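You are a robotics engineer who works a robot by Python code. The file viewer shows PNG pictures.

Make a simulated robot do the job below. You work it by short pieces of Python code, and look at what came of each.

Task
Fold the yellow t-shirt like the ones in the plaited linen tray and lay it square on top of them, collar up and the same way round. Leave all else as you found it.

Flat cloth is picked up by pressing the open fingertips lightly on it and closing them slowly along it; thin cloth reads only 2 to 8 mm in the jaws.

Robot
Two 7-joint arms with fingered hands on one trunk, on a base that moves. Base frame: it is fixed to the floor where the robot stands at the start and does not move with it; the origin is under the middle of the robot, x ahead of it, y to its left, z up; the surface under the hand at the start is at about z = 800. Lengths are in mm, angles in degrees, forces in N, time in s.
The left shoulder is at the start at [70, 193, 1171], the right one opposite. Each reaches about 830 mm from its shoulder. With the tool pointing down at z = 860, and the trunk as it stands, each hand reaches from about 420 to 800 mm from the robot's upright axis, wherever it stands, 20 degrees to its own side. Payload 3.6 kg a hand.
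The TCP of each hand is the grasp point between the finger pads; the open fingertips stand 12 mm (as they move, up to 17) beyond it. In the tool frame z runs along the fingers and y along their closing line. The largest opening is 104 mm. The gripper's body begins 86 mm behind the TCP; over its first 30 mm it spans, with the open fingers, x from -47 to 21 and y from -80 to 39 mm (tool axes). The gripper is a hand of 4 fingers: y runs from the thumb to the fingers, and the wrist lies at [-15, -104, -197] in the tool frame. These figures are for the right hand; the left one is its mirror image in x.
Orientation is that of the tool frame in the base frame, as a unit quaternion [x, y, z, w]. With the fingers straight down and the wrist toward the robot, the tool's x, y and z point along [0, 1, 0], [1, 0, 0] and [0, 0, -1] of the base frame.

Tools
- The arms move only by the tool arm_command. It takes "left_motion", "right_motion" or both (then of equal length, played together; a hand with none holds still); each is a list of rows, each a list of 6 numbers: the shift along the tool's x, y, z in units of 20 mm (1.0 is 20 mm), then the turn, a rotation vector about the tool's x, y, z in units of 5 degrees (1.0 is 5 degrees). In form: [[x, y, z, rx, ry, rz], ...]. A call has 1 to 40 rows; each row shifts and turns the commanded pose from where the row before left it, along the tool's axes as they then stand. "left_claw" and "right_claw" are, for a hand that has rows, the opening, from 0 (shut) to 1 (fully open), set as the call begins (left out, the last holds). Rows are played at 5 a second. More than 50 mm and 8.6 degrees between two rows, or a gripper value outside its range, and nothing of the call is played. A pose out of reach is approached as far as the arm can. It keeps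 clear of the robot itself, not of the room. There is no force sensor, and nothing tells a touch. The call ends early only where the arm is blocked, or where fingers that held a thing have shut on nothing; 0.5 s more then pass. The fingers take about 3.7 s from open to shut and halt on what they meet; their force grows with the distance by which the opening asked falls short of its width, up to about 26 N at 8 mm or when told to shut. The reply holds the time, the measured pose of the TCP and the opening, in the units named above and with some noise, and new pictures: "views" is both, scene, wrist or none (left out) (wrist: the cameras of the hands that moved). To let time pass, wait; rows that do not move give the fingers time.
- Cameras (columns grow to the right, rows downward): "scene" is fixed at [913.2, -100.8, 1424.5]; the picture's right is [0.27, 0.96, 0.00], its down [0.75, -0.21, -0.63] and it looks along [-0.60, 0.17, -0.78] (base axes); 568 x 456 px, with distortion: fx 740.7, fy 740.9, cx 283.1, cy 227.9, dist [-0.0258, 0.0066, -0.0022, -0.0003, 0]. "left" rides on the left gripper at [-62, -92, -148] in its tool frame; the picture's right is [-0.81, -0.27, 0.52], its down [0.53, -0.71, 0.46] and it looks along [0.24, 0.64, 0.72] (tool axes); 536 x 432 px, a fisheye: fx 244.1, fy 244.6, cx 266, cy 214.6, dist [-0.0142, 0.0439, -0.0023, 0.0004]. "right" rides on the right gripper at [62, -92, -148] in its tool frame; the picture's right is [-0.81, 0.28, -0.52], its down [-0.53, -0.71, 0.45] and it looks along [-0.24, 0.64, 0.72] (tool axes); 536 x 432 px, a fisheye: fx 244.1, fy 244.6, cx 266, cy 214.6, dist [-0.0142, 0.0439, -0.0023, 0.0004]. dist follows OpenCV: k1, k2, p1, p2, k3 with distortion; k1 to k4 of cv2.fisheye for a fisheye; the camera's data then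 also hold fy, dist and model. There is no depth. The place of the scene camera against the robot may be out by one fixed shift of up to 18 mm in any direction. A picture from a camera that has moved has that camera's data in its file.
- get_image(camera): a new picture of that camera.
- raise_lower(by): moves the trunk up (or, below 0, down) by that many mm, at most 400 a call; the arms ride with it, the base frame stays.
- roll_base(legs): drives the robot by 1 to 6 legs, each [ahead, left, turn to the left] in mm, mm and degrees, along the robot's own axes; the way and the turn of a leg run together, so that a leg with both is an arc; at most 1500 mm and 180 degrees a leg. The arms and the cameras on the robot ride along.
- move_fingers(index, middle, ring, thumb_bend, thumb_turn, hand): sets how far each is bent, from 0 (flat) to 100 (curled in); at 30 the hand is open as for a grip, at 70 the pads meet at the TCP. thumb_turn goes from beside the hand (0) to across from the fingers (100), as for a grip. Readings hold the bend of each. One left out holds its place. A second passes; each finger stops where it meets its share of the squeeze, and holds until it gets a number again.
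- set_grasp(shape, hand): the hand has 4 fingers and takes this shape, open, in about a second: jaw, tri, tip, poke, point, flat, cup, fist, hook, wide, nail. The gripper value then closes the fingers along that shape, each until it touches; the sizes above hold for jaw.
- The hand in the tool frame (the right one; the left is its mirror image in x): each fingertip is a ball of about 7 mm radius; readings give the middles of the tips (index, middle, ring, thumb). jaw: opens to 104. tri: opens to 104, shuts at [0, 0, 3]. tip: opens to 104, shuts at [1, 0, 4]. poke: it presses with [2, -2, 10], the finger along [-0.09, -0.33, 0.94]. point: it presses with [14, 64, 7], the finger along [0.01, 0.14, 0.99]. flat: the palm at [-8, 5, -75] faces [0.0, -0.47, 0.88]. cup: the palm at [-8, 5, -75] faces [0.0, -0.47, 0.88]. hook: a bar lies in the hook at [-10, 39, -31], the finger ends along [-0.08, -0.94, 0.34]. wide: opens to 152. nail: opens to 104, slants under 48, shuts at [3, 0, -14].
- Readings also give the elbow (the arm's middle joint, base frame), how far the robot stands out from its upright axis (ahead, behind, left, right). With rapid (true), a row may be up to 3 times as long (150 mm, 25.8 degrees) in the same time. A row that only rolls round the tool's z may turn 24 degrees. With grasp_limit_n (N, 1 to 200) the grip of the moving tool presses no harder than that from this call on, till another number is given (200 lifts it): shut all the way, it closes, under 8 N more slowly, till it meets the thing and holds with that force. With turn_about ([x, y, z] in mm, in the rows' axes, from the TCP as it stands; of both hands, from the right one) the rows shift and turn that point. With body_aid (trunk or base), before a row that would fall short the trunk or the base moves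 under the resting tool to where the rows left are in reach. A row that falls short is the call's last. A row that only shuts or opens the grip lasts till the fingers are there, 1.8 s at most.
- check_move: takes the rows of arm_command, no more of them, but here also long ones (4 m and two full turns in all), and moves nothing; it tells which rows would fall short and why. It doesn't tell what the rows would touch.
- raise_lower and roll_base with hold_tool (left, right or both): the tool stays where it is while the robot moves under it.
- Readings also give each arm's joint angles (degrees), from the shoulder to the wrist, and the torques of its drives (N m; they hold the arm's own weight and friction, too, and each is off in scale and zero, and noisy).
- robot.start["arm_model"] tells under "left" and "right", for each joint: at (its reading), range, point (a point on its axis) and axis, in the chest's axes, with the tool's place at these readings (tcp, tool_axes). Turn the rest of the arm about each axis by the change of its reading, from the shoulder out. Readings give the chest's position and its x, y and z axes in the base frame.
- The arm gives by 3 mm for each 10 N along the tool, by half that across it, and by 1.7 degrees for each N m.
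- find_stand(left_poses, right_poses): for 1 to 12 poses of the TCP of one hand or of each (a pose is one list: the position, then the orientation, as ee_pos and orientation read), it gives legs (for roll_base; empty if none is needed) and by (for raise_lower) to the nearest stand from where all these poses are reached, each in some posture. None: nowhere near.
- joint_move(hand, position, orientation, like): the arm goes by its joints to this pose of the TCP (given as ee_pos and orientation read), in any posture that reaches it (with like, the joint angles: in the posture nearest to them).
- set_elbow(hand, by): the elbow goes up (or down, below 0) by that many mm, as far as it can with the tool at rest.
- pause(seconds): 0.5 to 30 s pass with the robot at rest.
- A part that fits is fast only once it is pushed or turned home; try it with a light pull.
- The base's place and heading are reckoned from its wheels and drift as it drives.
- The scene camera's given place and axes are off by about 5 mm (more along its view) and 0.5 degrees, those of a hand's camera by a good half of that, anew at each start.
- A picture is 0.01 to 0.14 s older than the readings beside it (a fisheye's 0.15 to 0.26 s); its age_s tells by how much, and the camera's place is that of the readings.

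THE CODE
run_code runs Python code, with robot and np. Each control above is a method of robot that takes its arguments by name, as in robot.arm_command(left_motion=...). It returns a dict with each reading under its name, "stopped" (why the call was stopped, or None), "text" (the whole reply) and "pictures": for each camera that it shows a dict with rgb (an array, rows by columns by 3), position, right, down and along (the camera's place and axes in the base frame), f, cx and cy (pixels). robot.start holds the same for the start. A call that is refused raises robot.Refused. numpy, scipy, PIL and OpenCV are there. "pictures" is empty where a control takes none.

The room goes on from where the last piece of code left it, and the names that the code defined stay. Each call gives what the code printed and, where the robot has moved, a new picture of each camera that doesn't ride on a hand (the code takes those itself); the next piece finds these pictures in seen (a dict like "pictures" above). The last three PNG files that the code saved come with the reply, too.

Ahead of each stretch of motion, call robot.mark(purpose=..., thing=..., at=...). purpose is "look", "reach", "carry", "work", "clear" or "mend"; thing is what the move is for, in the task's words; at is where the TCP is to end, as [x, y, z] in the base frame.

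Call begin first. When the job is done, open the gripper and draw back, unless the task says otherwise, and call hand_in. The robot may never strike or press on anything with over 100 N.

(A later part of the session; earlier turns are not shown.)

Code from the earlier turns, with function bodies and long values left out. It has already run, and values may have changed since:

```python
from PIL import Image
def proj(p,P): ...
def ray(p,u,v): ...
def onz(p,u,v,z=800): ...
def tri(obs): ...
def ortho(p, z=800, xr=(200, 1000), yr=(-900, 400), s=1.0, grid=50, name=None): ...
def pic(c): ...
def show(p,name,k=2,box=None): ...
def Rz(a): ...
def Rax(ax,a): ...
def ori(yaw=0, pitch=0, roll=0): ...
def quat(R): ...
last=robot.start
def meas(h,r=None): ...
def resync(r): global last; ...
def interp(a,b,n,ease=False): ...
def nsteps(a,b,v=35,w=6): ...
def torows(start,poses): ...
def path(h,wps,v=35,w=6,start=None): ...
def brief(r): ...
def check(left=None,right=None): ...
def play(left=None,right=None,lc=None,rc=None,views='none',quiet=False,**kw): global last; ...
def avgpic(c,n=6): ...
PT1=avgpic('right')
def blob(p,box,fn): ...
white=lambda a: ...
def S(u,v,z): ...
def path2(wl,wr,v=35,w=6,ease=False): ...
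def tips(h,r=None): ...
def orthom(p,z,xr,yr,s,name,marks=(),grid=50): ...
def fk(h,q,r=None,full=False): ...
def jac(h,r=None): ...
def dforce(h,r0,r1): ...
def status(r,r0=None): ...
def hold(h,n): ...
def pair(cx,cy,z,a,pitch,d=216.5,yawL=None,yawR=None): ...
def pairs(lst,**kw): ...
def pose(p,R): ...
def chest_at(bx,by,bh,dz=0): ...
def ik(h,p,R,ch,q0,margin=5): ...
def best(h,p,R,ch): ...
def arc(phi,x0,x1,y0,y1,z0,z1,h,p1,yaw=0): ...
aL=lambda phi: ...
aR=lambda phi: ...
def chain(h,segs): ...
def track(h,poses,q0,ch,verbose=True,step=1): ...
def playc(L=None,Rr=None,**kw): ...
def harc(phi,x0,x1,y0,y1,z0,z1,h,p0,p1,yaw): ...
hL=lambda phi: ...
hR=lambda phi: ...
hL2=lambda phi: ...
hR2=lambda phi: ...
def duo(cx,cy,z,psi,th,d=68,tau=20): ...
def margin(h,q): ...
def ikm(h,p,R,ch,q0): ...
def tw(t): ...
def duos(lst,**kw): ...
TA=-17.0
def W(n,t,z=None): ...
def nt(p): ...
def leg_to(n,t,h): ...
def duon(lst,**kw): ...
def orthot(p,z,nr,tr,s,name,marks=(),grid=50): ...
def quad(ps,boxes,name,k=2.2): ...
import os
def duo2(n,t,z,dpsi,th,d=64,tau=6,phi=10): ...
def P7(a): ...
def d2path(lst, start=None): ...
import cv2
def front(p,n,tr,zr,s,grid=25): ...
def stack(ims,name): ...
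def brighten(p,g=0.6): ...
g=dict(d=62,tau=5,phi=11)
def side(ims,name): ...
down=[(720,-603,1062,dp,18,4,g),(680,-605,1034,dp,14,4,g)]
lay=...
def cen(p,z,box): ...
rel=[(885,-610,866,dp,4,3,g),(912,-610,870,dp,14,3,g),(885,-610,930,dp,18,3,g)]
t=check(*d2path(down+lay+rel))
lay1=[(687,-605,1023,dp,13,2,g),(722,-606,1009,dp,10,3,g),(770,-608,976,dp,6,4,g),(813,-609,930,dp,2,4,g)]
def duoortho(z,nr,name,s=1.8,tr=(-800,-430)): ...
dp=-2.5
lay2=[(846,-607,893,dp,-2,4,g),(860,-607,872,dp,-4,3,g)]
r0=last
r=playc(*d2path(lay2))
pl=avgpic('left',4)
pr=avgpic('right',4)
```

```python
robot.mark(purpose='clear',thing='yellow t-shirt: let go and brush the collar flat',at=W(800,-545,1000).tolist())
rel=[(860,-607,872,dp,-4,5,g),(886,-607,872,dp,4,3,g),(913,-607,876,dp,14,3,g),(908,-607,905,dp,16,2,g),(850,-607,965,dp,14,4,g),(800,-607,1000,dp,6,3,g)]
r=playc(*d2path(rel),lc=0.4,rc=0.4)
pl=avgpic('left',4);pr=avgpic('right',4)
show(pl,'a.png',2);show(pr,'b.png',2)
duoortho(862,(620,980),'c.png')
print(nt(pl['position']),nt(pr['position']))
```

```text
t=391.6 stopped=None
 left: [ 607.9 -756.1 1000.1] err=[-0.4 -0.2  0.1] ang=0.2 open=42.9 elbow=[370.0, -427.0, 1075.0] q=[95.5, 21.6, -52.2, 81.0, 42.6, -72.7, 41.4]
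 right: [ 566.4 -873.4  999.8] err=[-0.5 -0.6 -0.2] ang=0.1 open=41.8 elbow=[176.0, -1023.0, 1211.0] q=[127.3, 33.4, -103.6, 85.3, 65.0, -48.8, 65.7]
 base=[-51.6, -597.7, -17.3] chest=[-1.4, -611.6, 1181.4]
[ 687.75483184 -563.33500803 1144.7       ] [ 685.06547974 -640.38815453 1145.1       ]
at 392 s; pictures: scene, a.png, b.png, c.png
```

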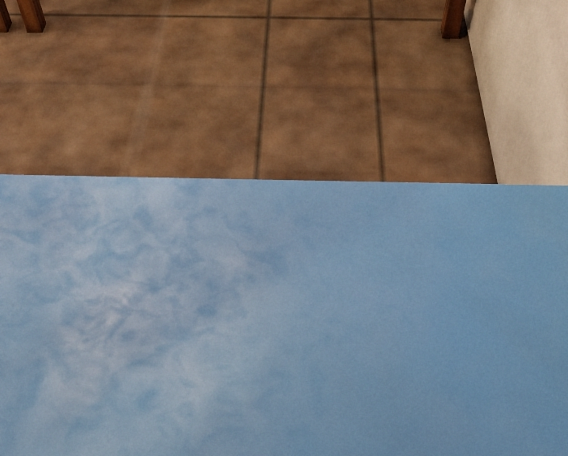

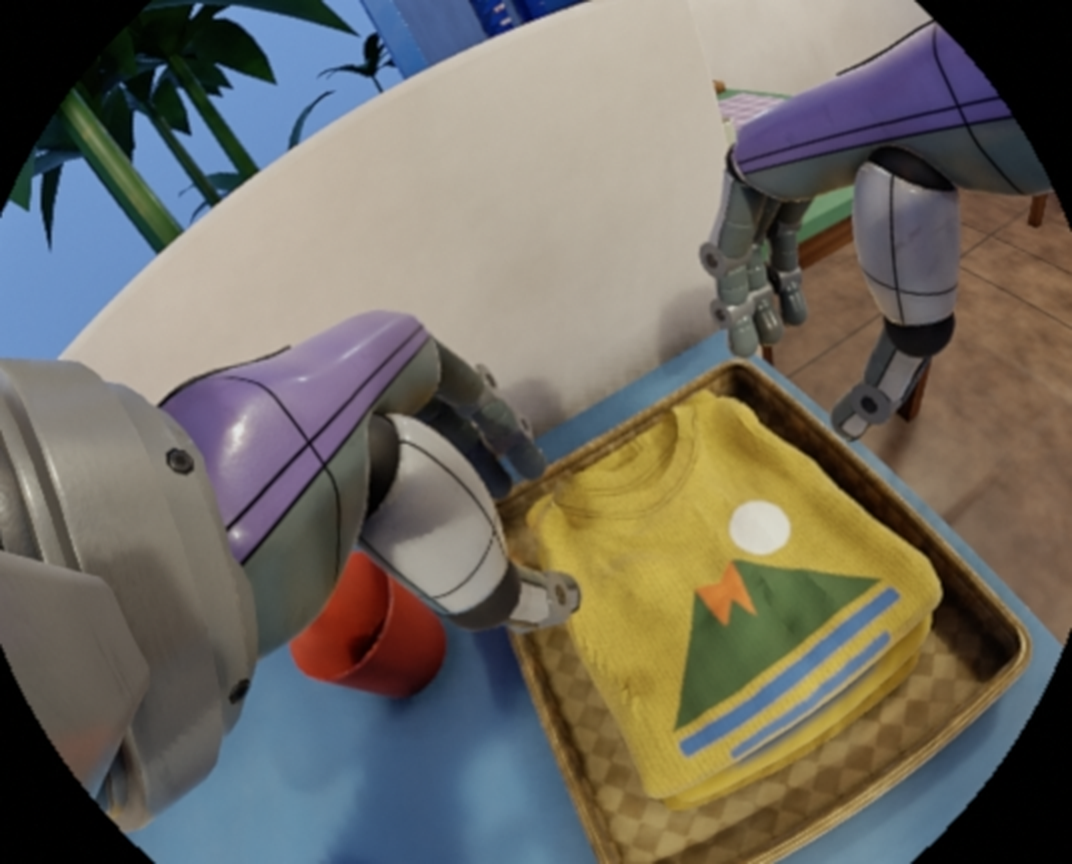

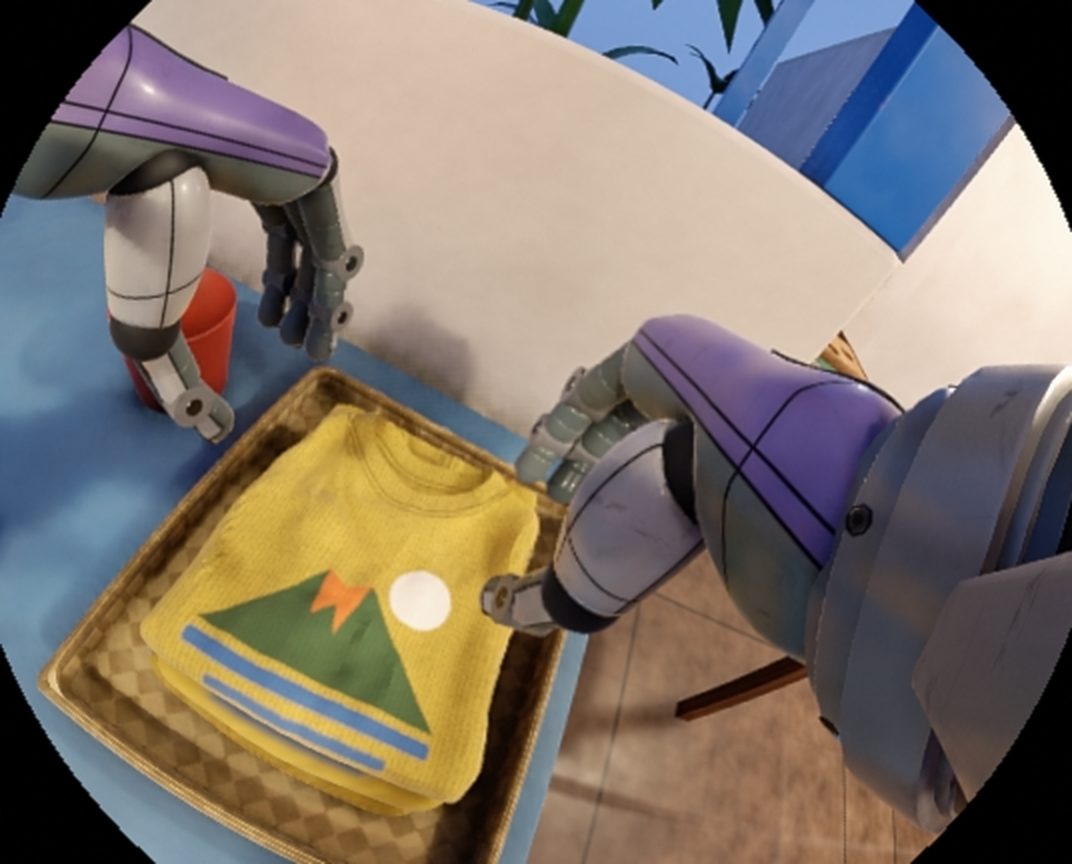

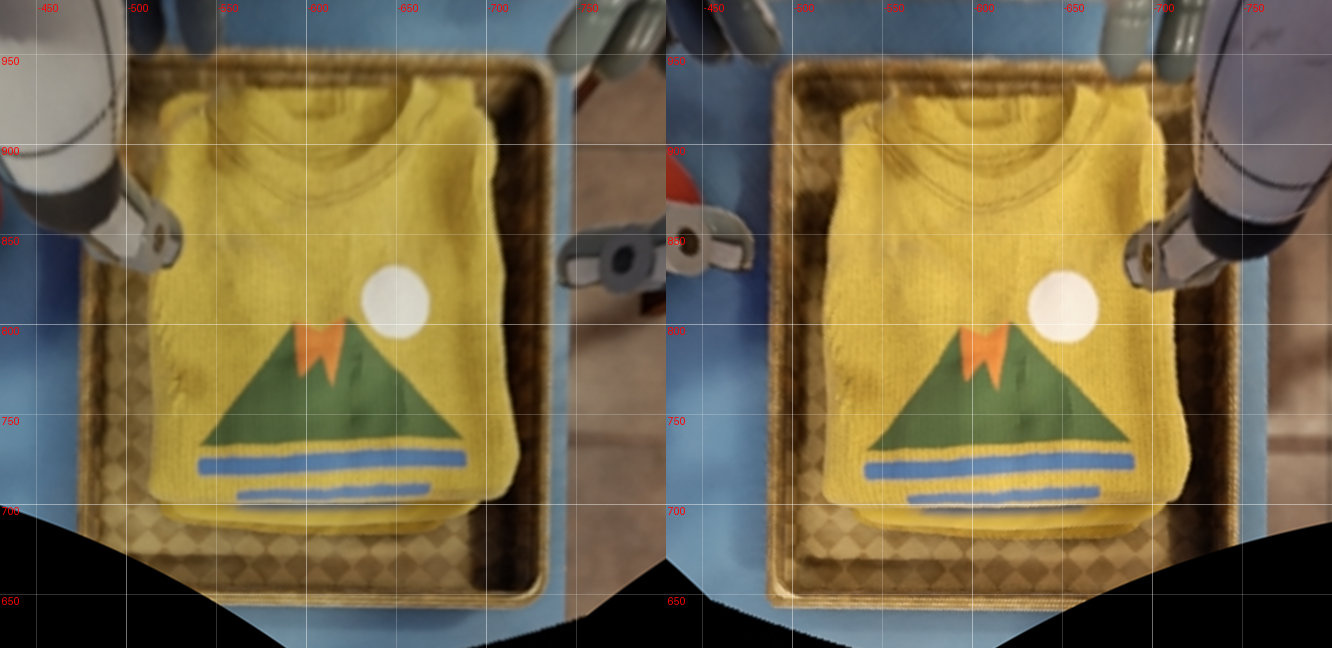

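```python
pl=avgpic('left',10);pr=avgpic('right',10)
def samp(p,z,n0,n1,t0,t1,s=1.):
    N,T=np.meshgrid(np.arange(n1,n0,-s),np.arange(t1,t0,-s),indexing='ij')
    P=np.stack([N,T,np.full_like(N,z)],-1)@Rz(TA).T
    u,v,_=proj(p,P);return cv2.remap(p['rgb'],u.astype(np.float32),v.astype(np.float32),cv2.INTER_LINEAR).astype(np.float32)
def hp(a):
    a=np.log(a+10);return a-cv2.GaussianBlur(a,(0,0),5)
def disp(z,n0,n1,t0,t1):
    a=hp(samp(pl,z,n0,n1,t0,t1,.5));b=hp(samp(pr,z,n0-8,n1+8,t0-14,t1+14,.5))
    m=cv2.matchTemplate(b,a,cv2.TM_CCOEFF_NORMED);i,j=np.unravel_index(m.argmax(),m.shape)
    return (8-i*.5,14-j*.5,round(float(m.max()),2))   # right minus left
print('tray floor',[(z,disp(z,660,680,-660,-540)) for z in (805,)])
for nm,bx in dict(sun=(785,835,-675,-625),peak=(765,810,-630,-585),stripeL=(712,750,-570,-530),stripeR=(715,750,-700,-660),collar=(860,900,-650,-570)).items():
    print(nm,[(z,disp(z,*bx)) for z in (862,875)])
show(pl,'a.png',4,(240,170,520,430));show(pr,'b.png',4,(20,170,300,430))
orthot(PT1,839,(620,980),(-800,-430),1.8,'t0.png');orthot(pr,868,(620,980),(-800,-430),1.8,'t2.png')
side([Image.open('t0.png'),Image.open('t2.png')],'c.png');os.remove('t0.png');os.remove('t2.png')
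```

```text
tray floor [(805, (np.float64(-2.5), np.float64(-6.0), 0.89))]
sun [(862, (np.float64(-3.0), np.float64(-1.0), 0.86)), (875, (np.float64(-3.0), np.float64(-4.5), 0.84))]
peak [(862, (np.float64(-2.5), np.float64(0.5), 0.86)), (875, (np.float64(-2.5), np.float64(-3.0), 0.85))]
stripeL [(862, (np.float64(-2.5), np.float64(-1.0), 0.91)), (875, (np.float64(-2.5), np.float64(-5.0), 0.89))]
stripeR [(862, (np.float64(-1.5), np.float64(-1.0), 0.97)), (875, (np.float64(-1.5), np.float64(-4.5), 0.95))]
collar [(862, (np.float64(-4.0), np.float64(-3.0), 0.65)), (875, (np.float64(-4.0), np.float64(-6.0), 0.7))]
at 392 s; pictures: a.png, b.png, c.png
```

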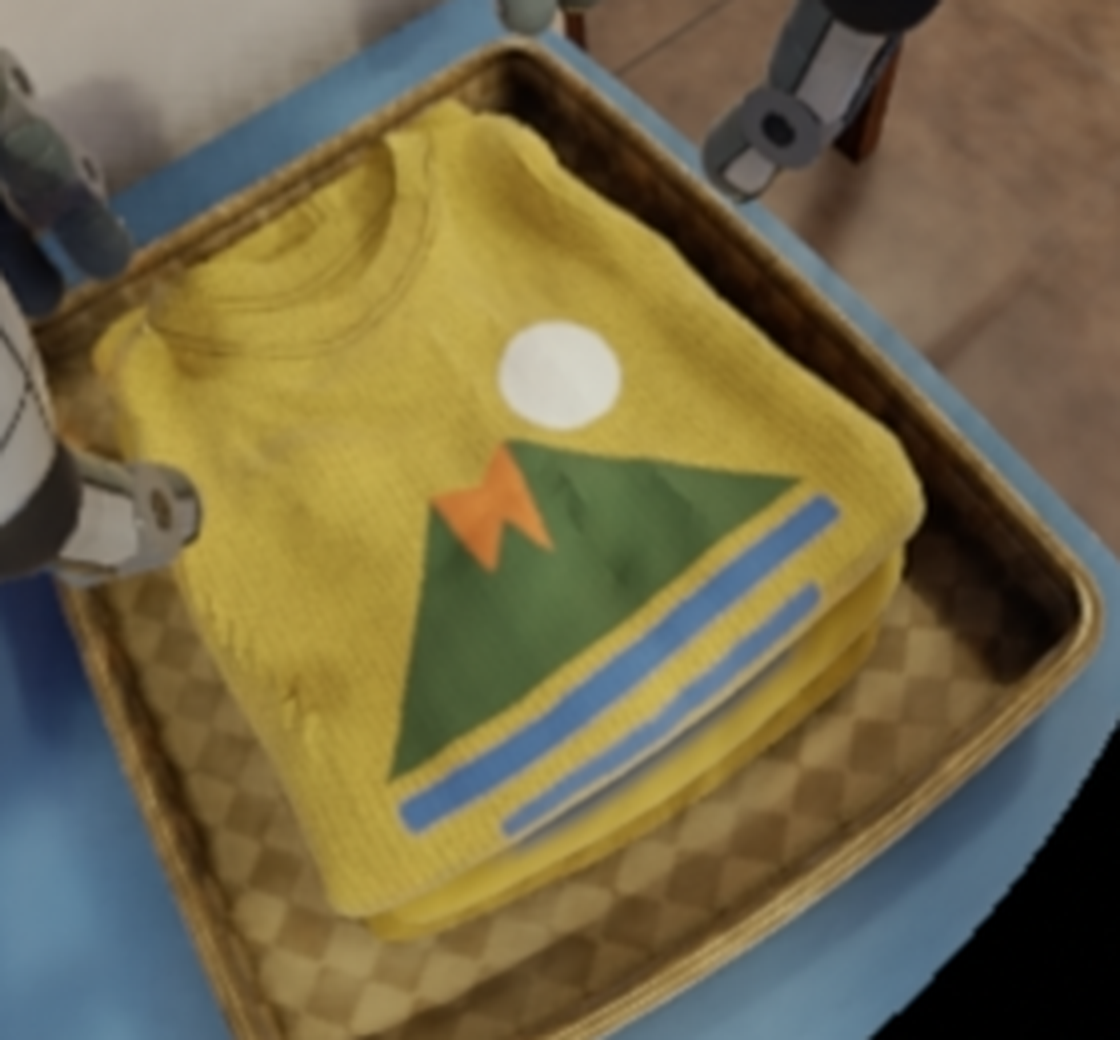

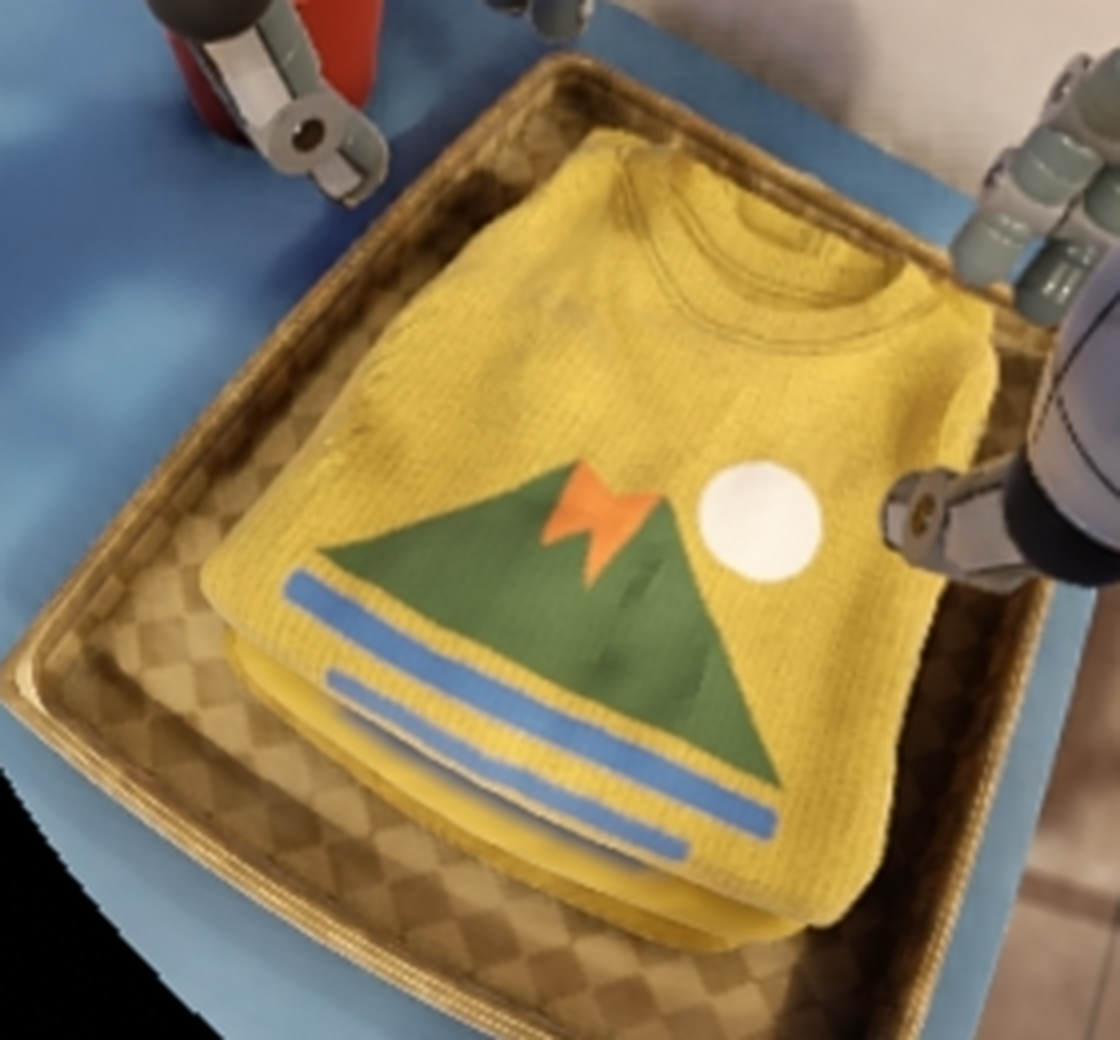

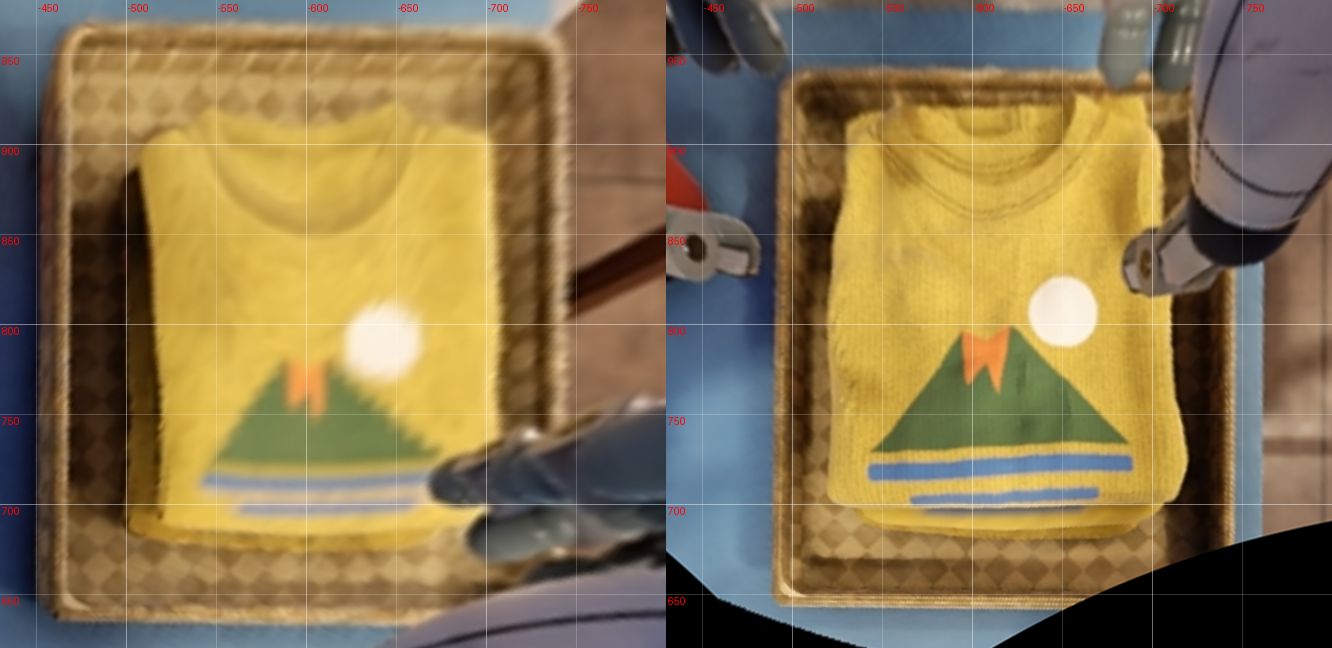

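```python
robot.mark(purpose='clear',thing='yellow t-shirt: draw the hands back from the tray',at=W(585,-520,985).tolist())
r=playc(*d2path([(585,-603,985,0,22,10,dict(d=85,tau=5,phi=11))]),lc=0.7,rc=0.7)
pl=avgpic('left',8);pr=avgpic('right',8)
show(pl,'a.png',2);show(pr,'b.png',2)
stack([front(pl,700,(-790,-430),(780,930),3),front(pr,700,(-790,-430),(780,930),3)],'c.png')
print(r['left_opening'],r['right_opening'])
```

```text
NOT PLAYED: left hand would fall short: row 10 (row 10: joint 4 at its end (1 is at the shoulder); short by 5.0 mm and 0.0 degrees; the last pose is in reach with the trunk moved by 50.0 mm; with body_aid the robot looks for a place from which the rows are in reach)
right hand would fall short: row 10 (row 10: joint 4 at its end (1 is at the shoulder); short by 10.0 mm and 1.0 degrees; the last pose is in reach with the trunk moved by 50.0 mm; with body_aid the robot looks for a place from which the rows are in reach)
left fingertips at the last pose, as now bent (base frame): [[430.0, -683.0, 993.0], [437.0, -668.0, 992.0], [444.0, -652.0, 993.0], [383.0, -658.0, 971.0]]
right fingertips at the last pose, as now bent (base frame): [[386.0, -828.0, 993.0], [383.0, -844.0, 991.0], [379.0, -861.0, 992.0], [333.0, -823.0, 971.0]]
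Traceback (most recent call last):
  File "code135", line 7, in <module>
    print(r['left_opening'],r['right_opening'])
          ~^^^^^^^^^^^^^^^^
TypeError: 'NoneType' object is not subscriptable
at 392 s; pictures: scene, a.png, b.png, c.png
```

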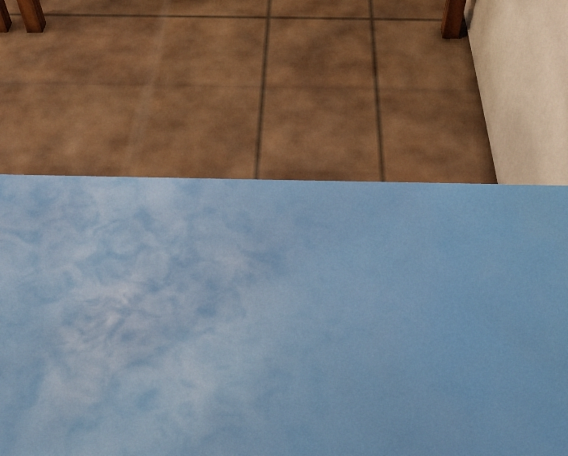

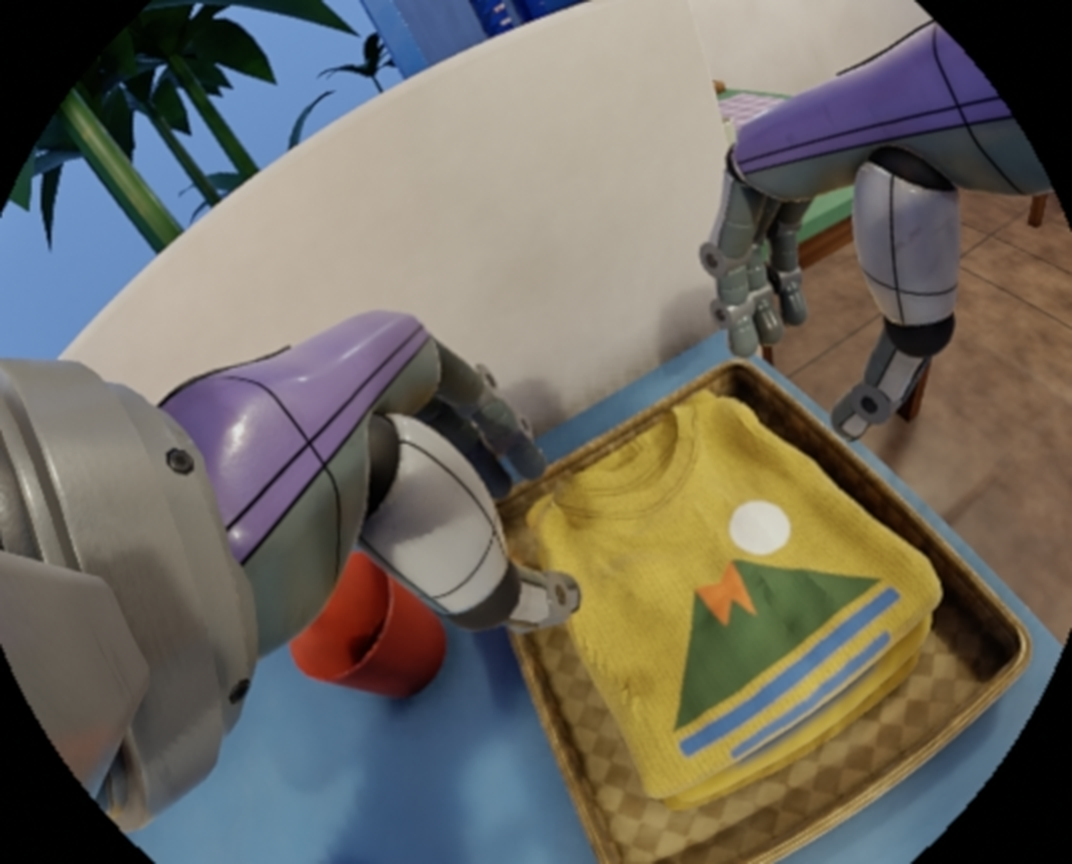

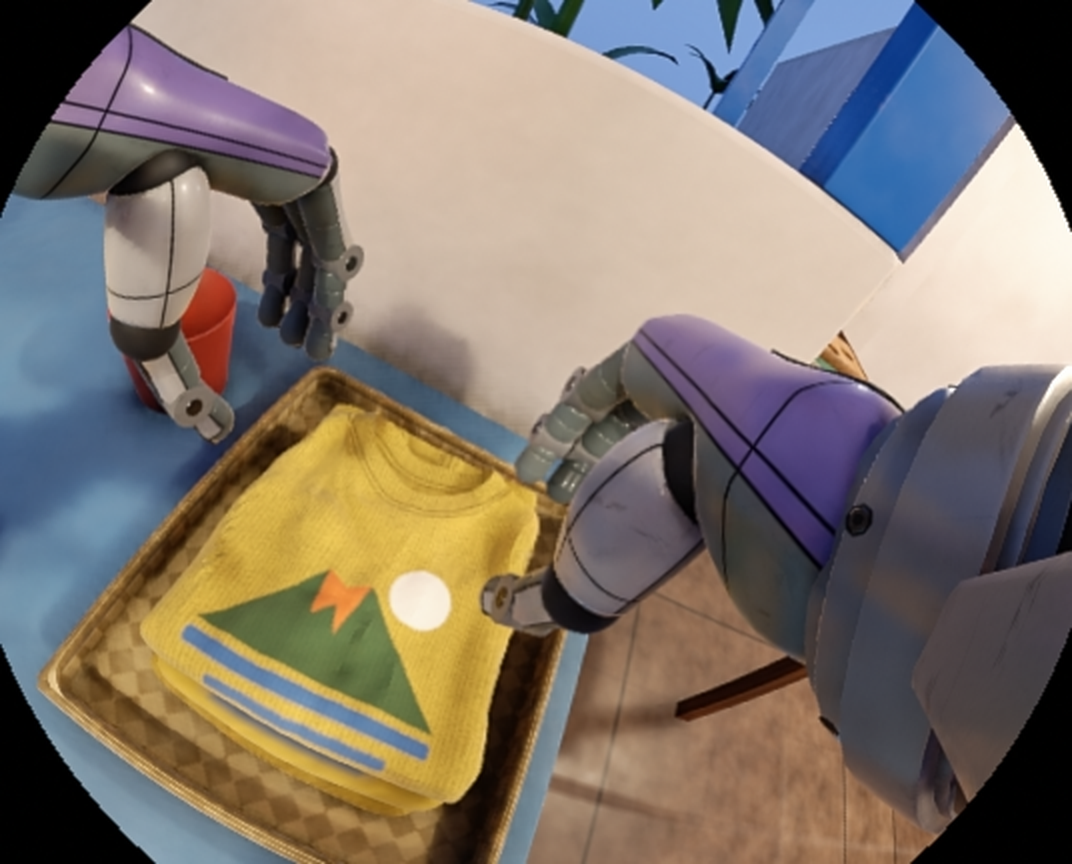

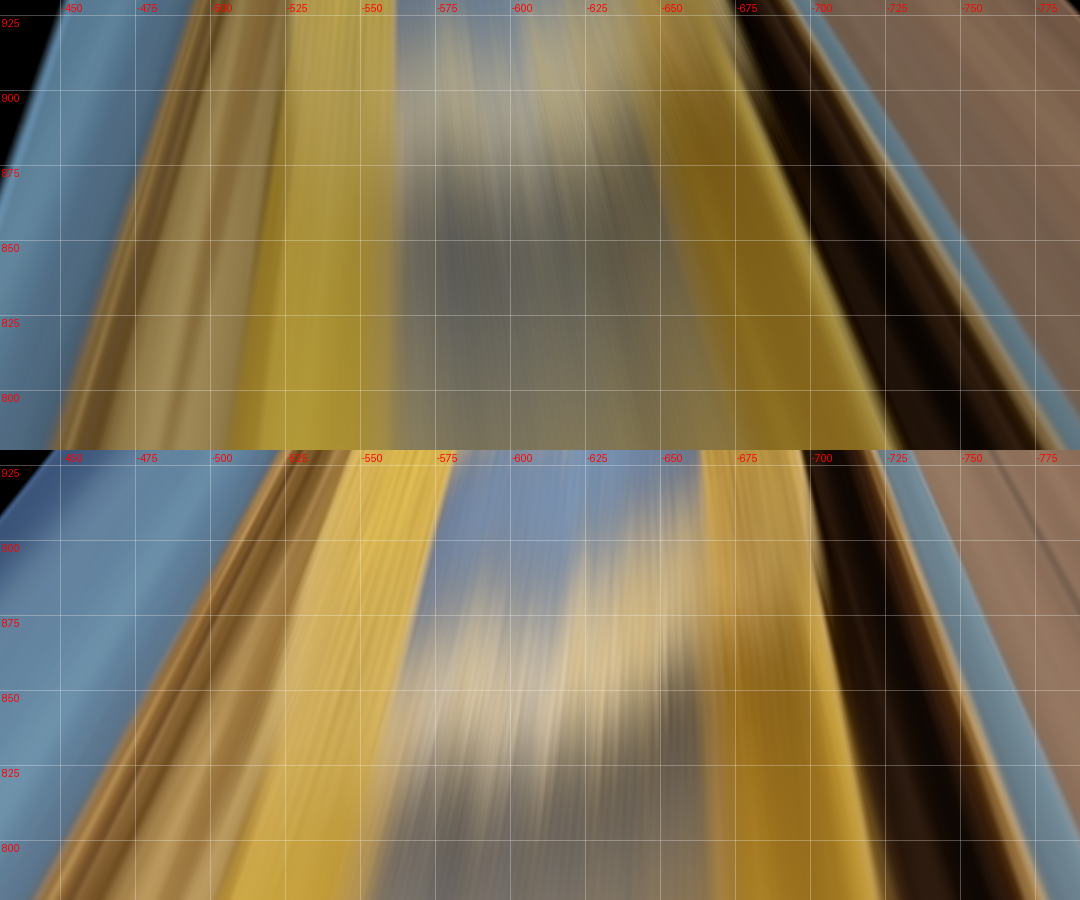

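```python
robot.mark(purpose='clear',thing='yellow t-shirt: draw the hands back from the tray',at=W(610,-518,970).tolist())
r=playc(*d2path([(610,-603,970,0,16,9,dict(d=85,tau=5,phi=11))]),lc=0.7,rc=0.7)
if r:
    pl=avgpic('left',8);pr=avgpic('right',8)
    show(pl,'a.png',2);show(pr,'b.png',2)
    stack([front(pl,700,(-790,-430),(780,930),3),front(pr,700,(-790,-430),(780,930),3)],'c.png')
```

```text
t=393.9 stopped=None
 left: [ 431.1 -674.7  970.1] err=[-0.8 -1.   0.1] ang=0.3 open=74.1 elbow=[311.0, -303.0, 1017.0] q=[74.6, 42.8, -53.9, 136.9, 22.6, -85.8, 68.0]
 right: [ 381.9 -836.6  969.9] err=[-0.3 -0.3 -0.1] ang=0.1 open=73.0 elbow=[71.0, -1093.0, 1179.0] q=[122.4, 56.9, -106.7, 138.1, 26.3, -65.2, 96.5]
 base=[-51.6, -597.7, -17.3] chest=[-1.3, -611.7, 1181.3]
at 394 s; pictures: scene, a.png, b.png, c.png
```

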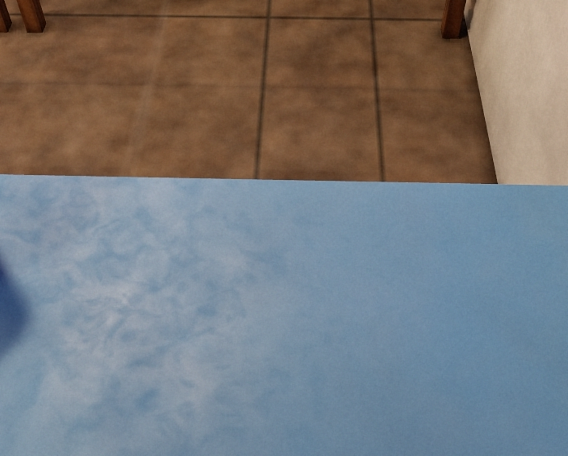

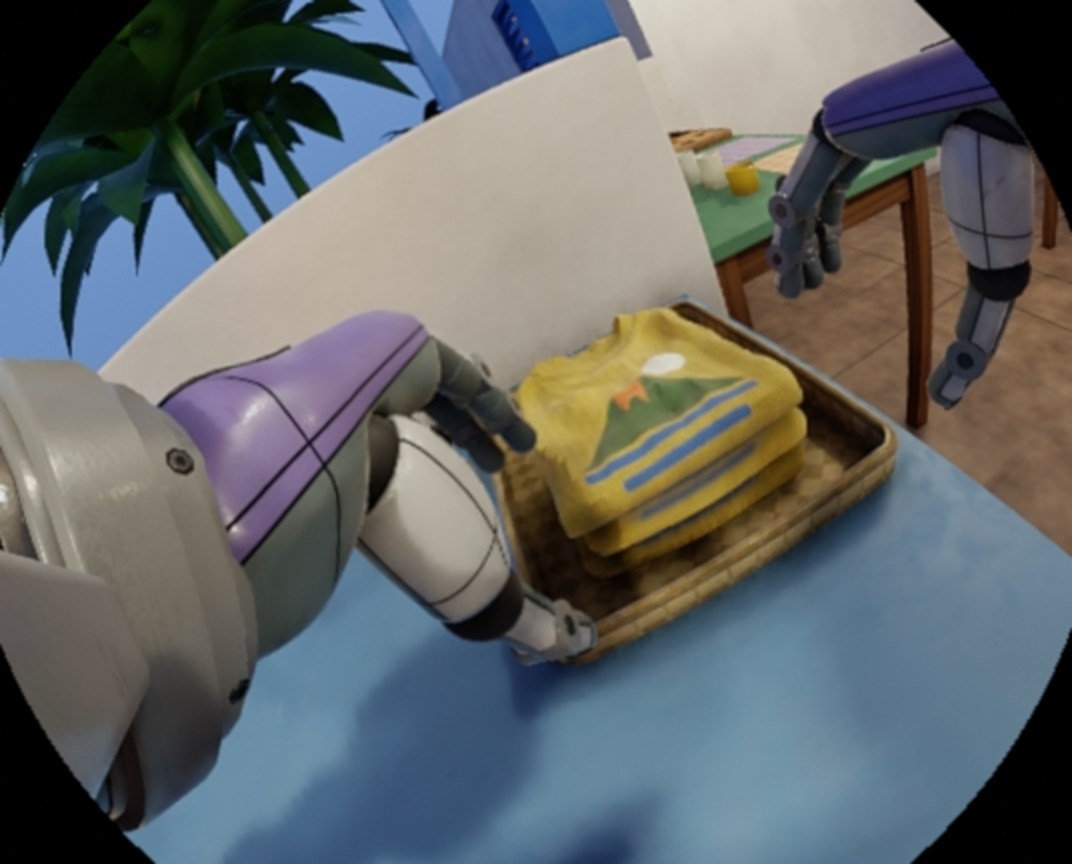

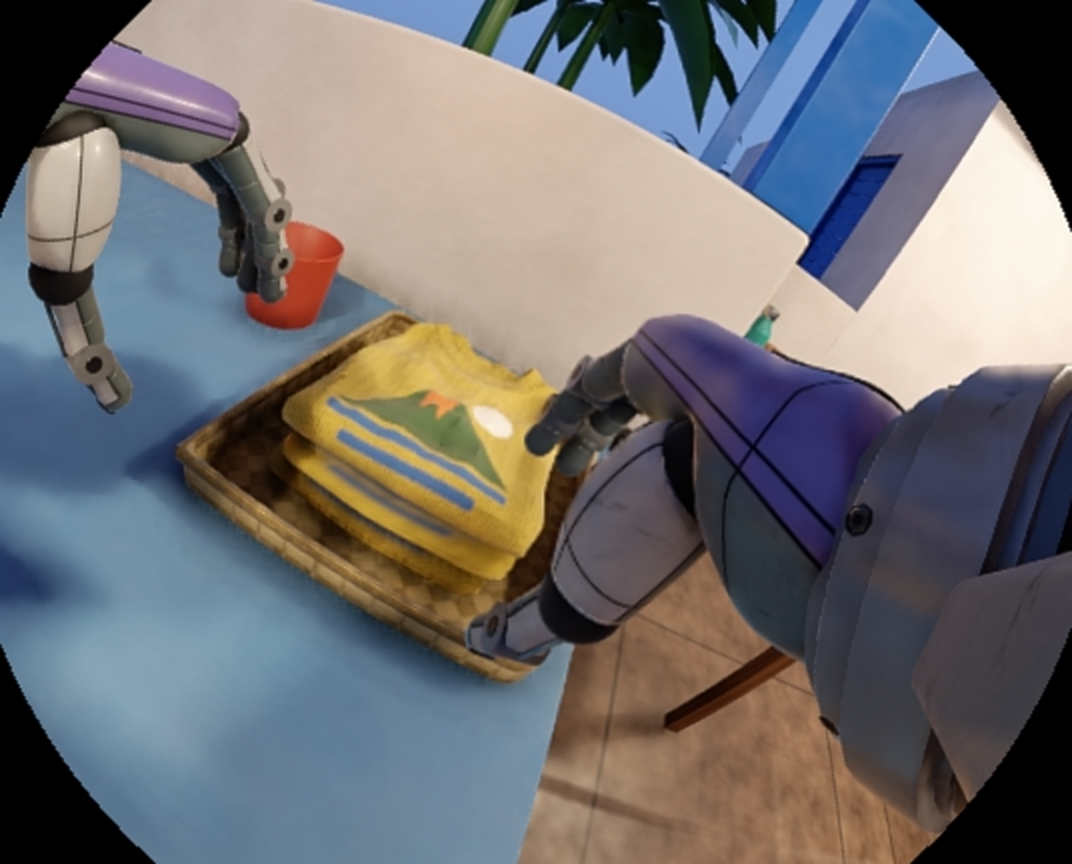

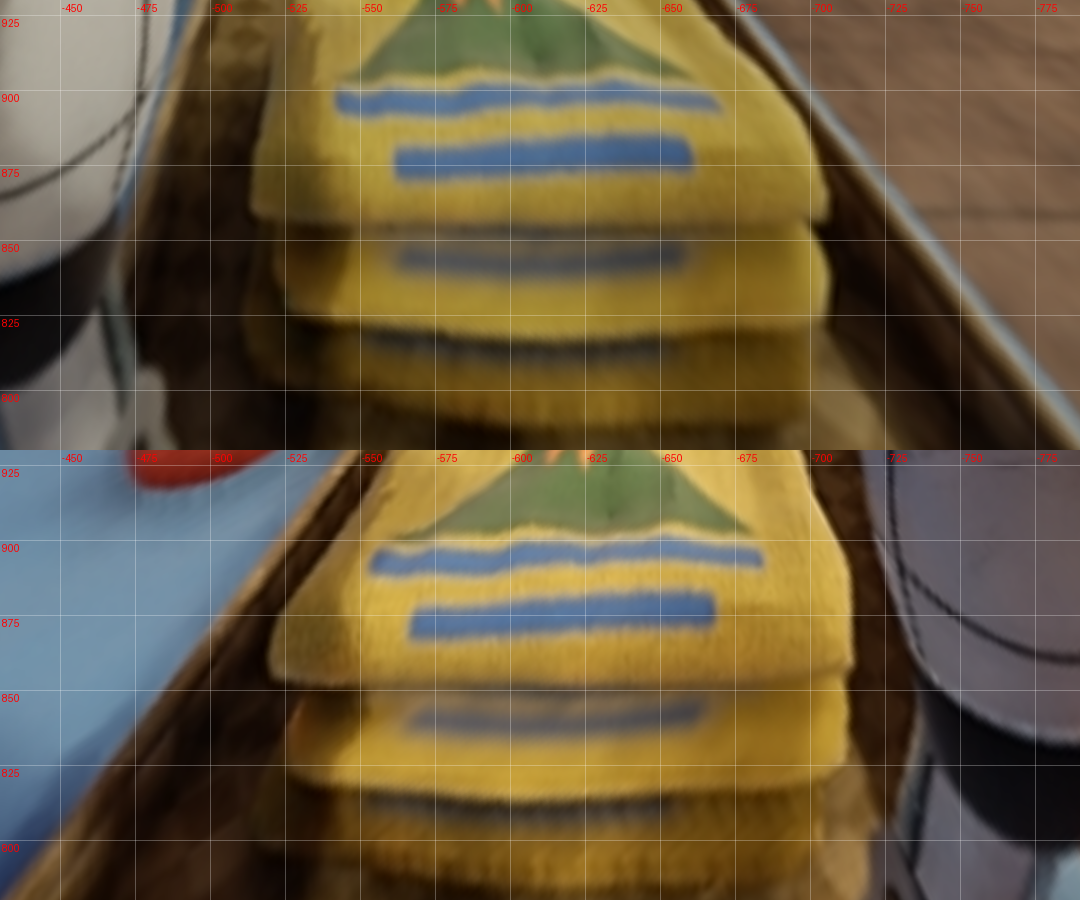

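Request:
hand_in()

```text
Handed in.
```

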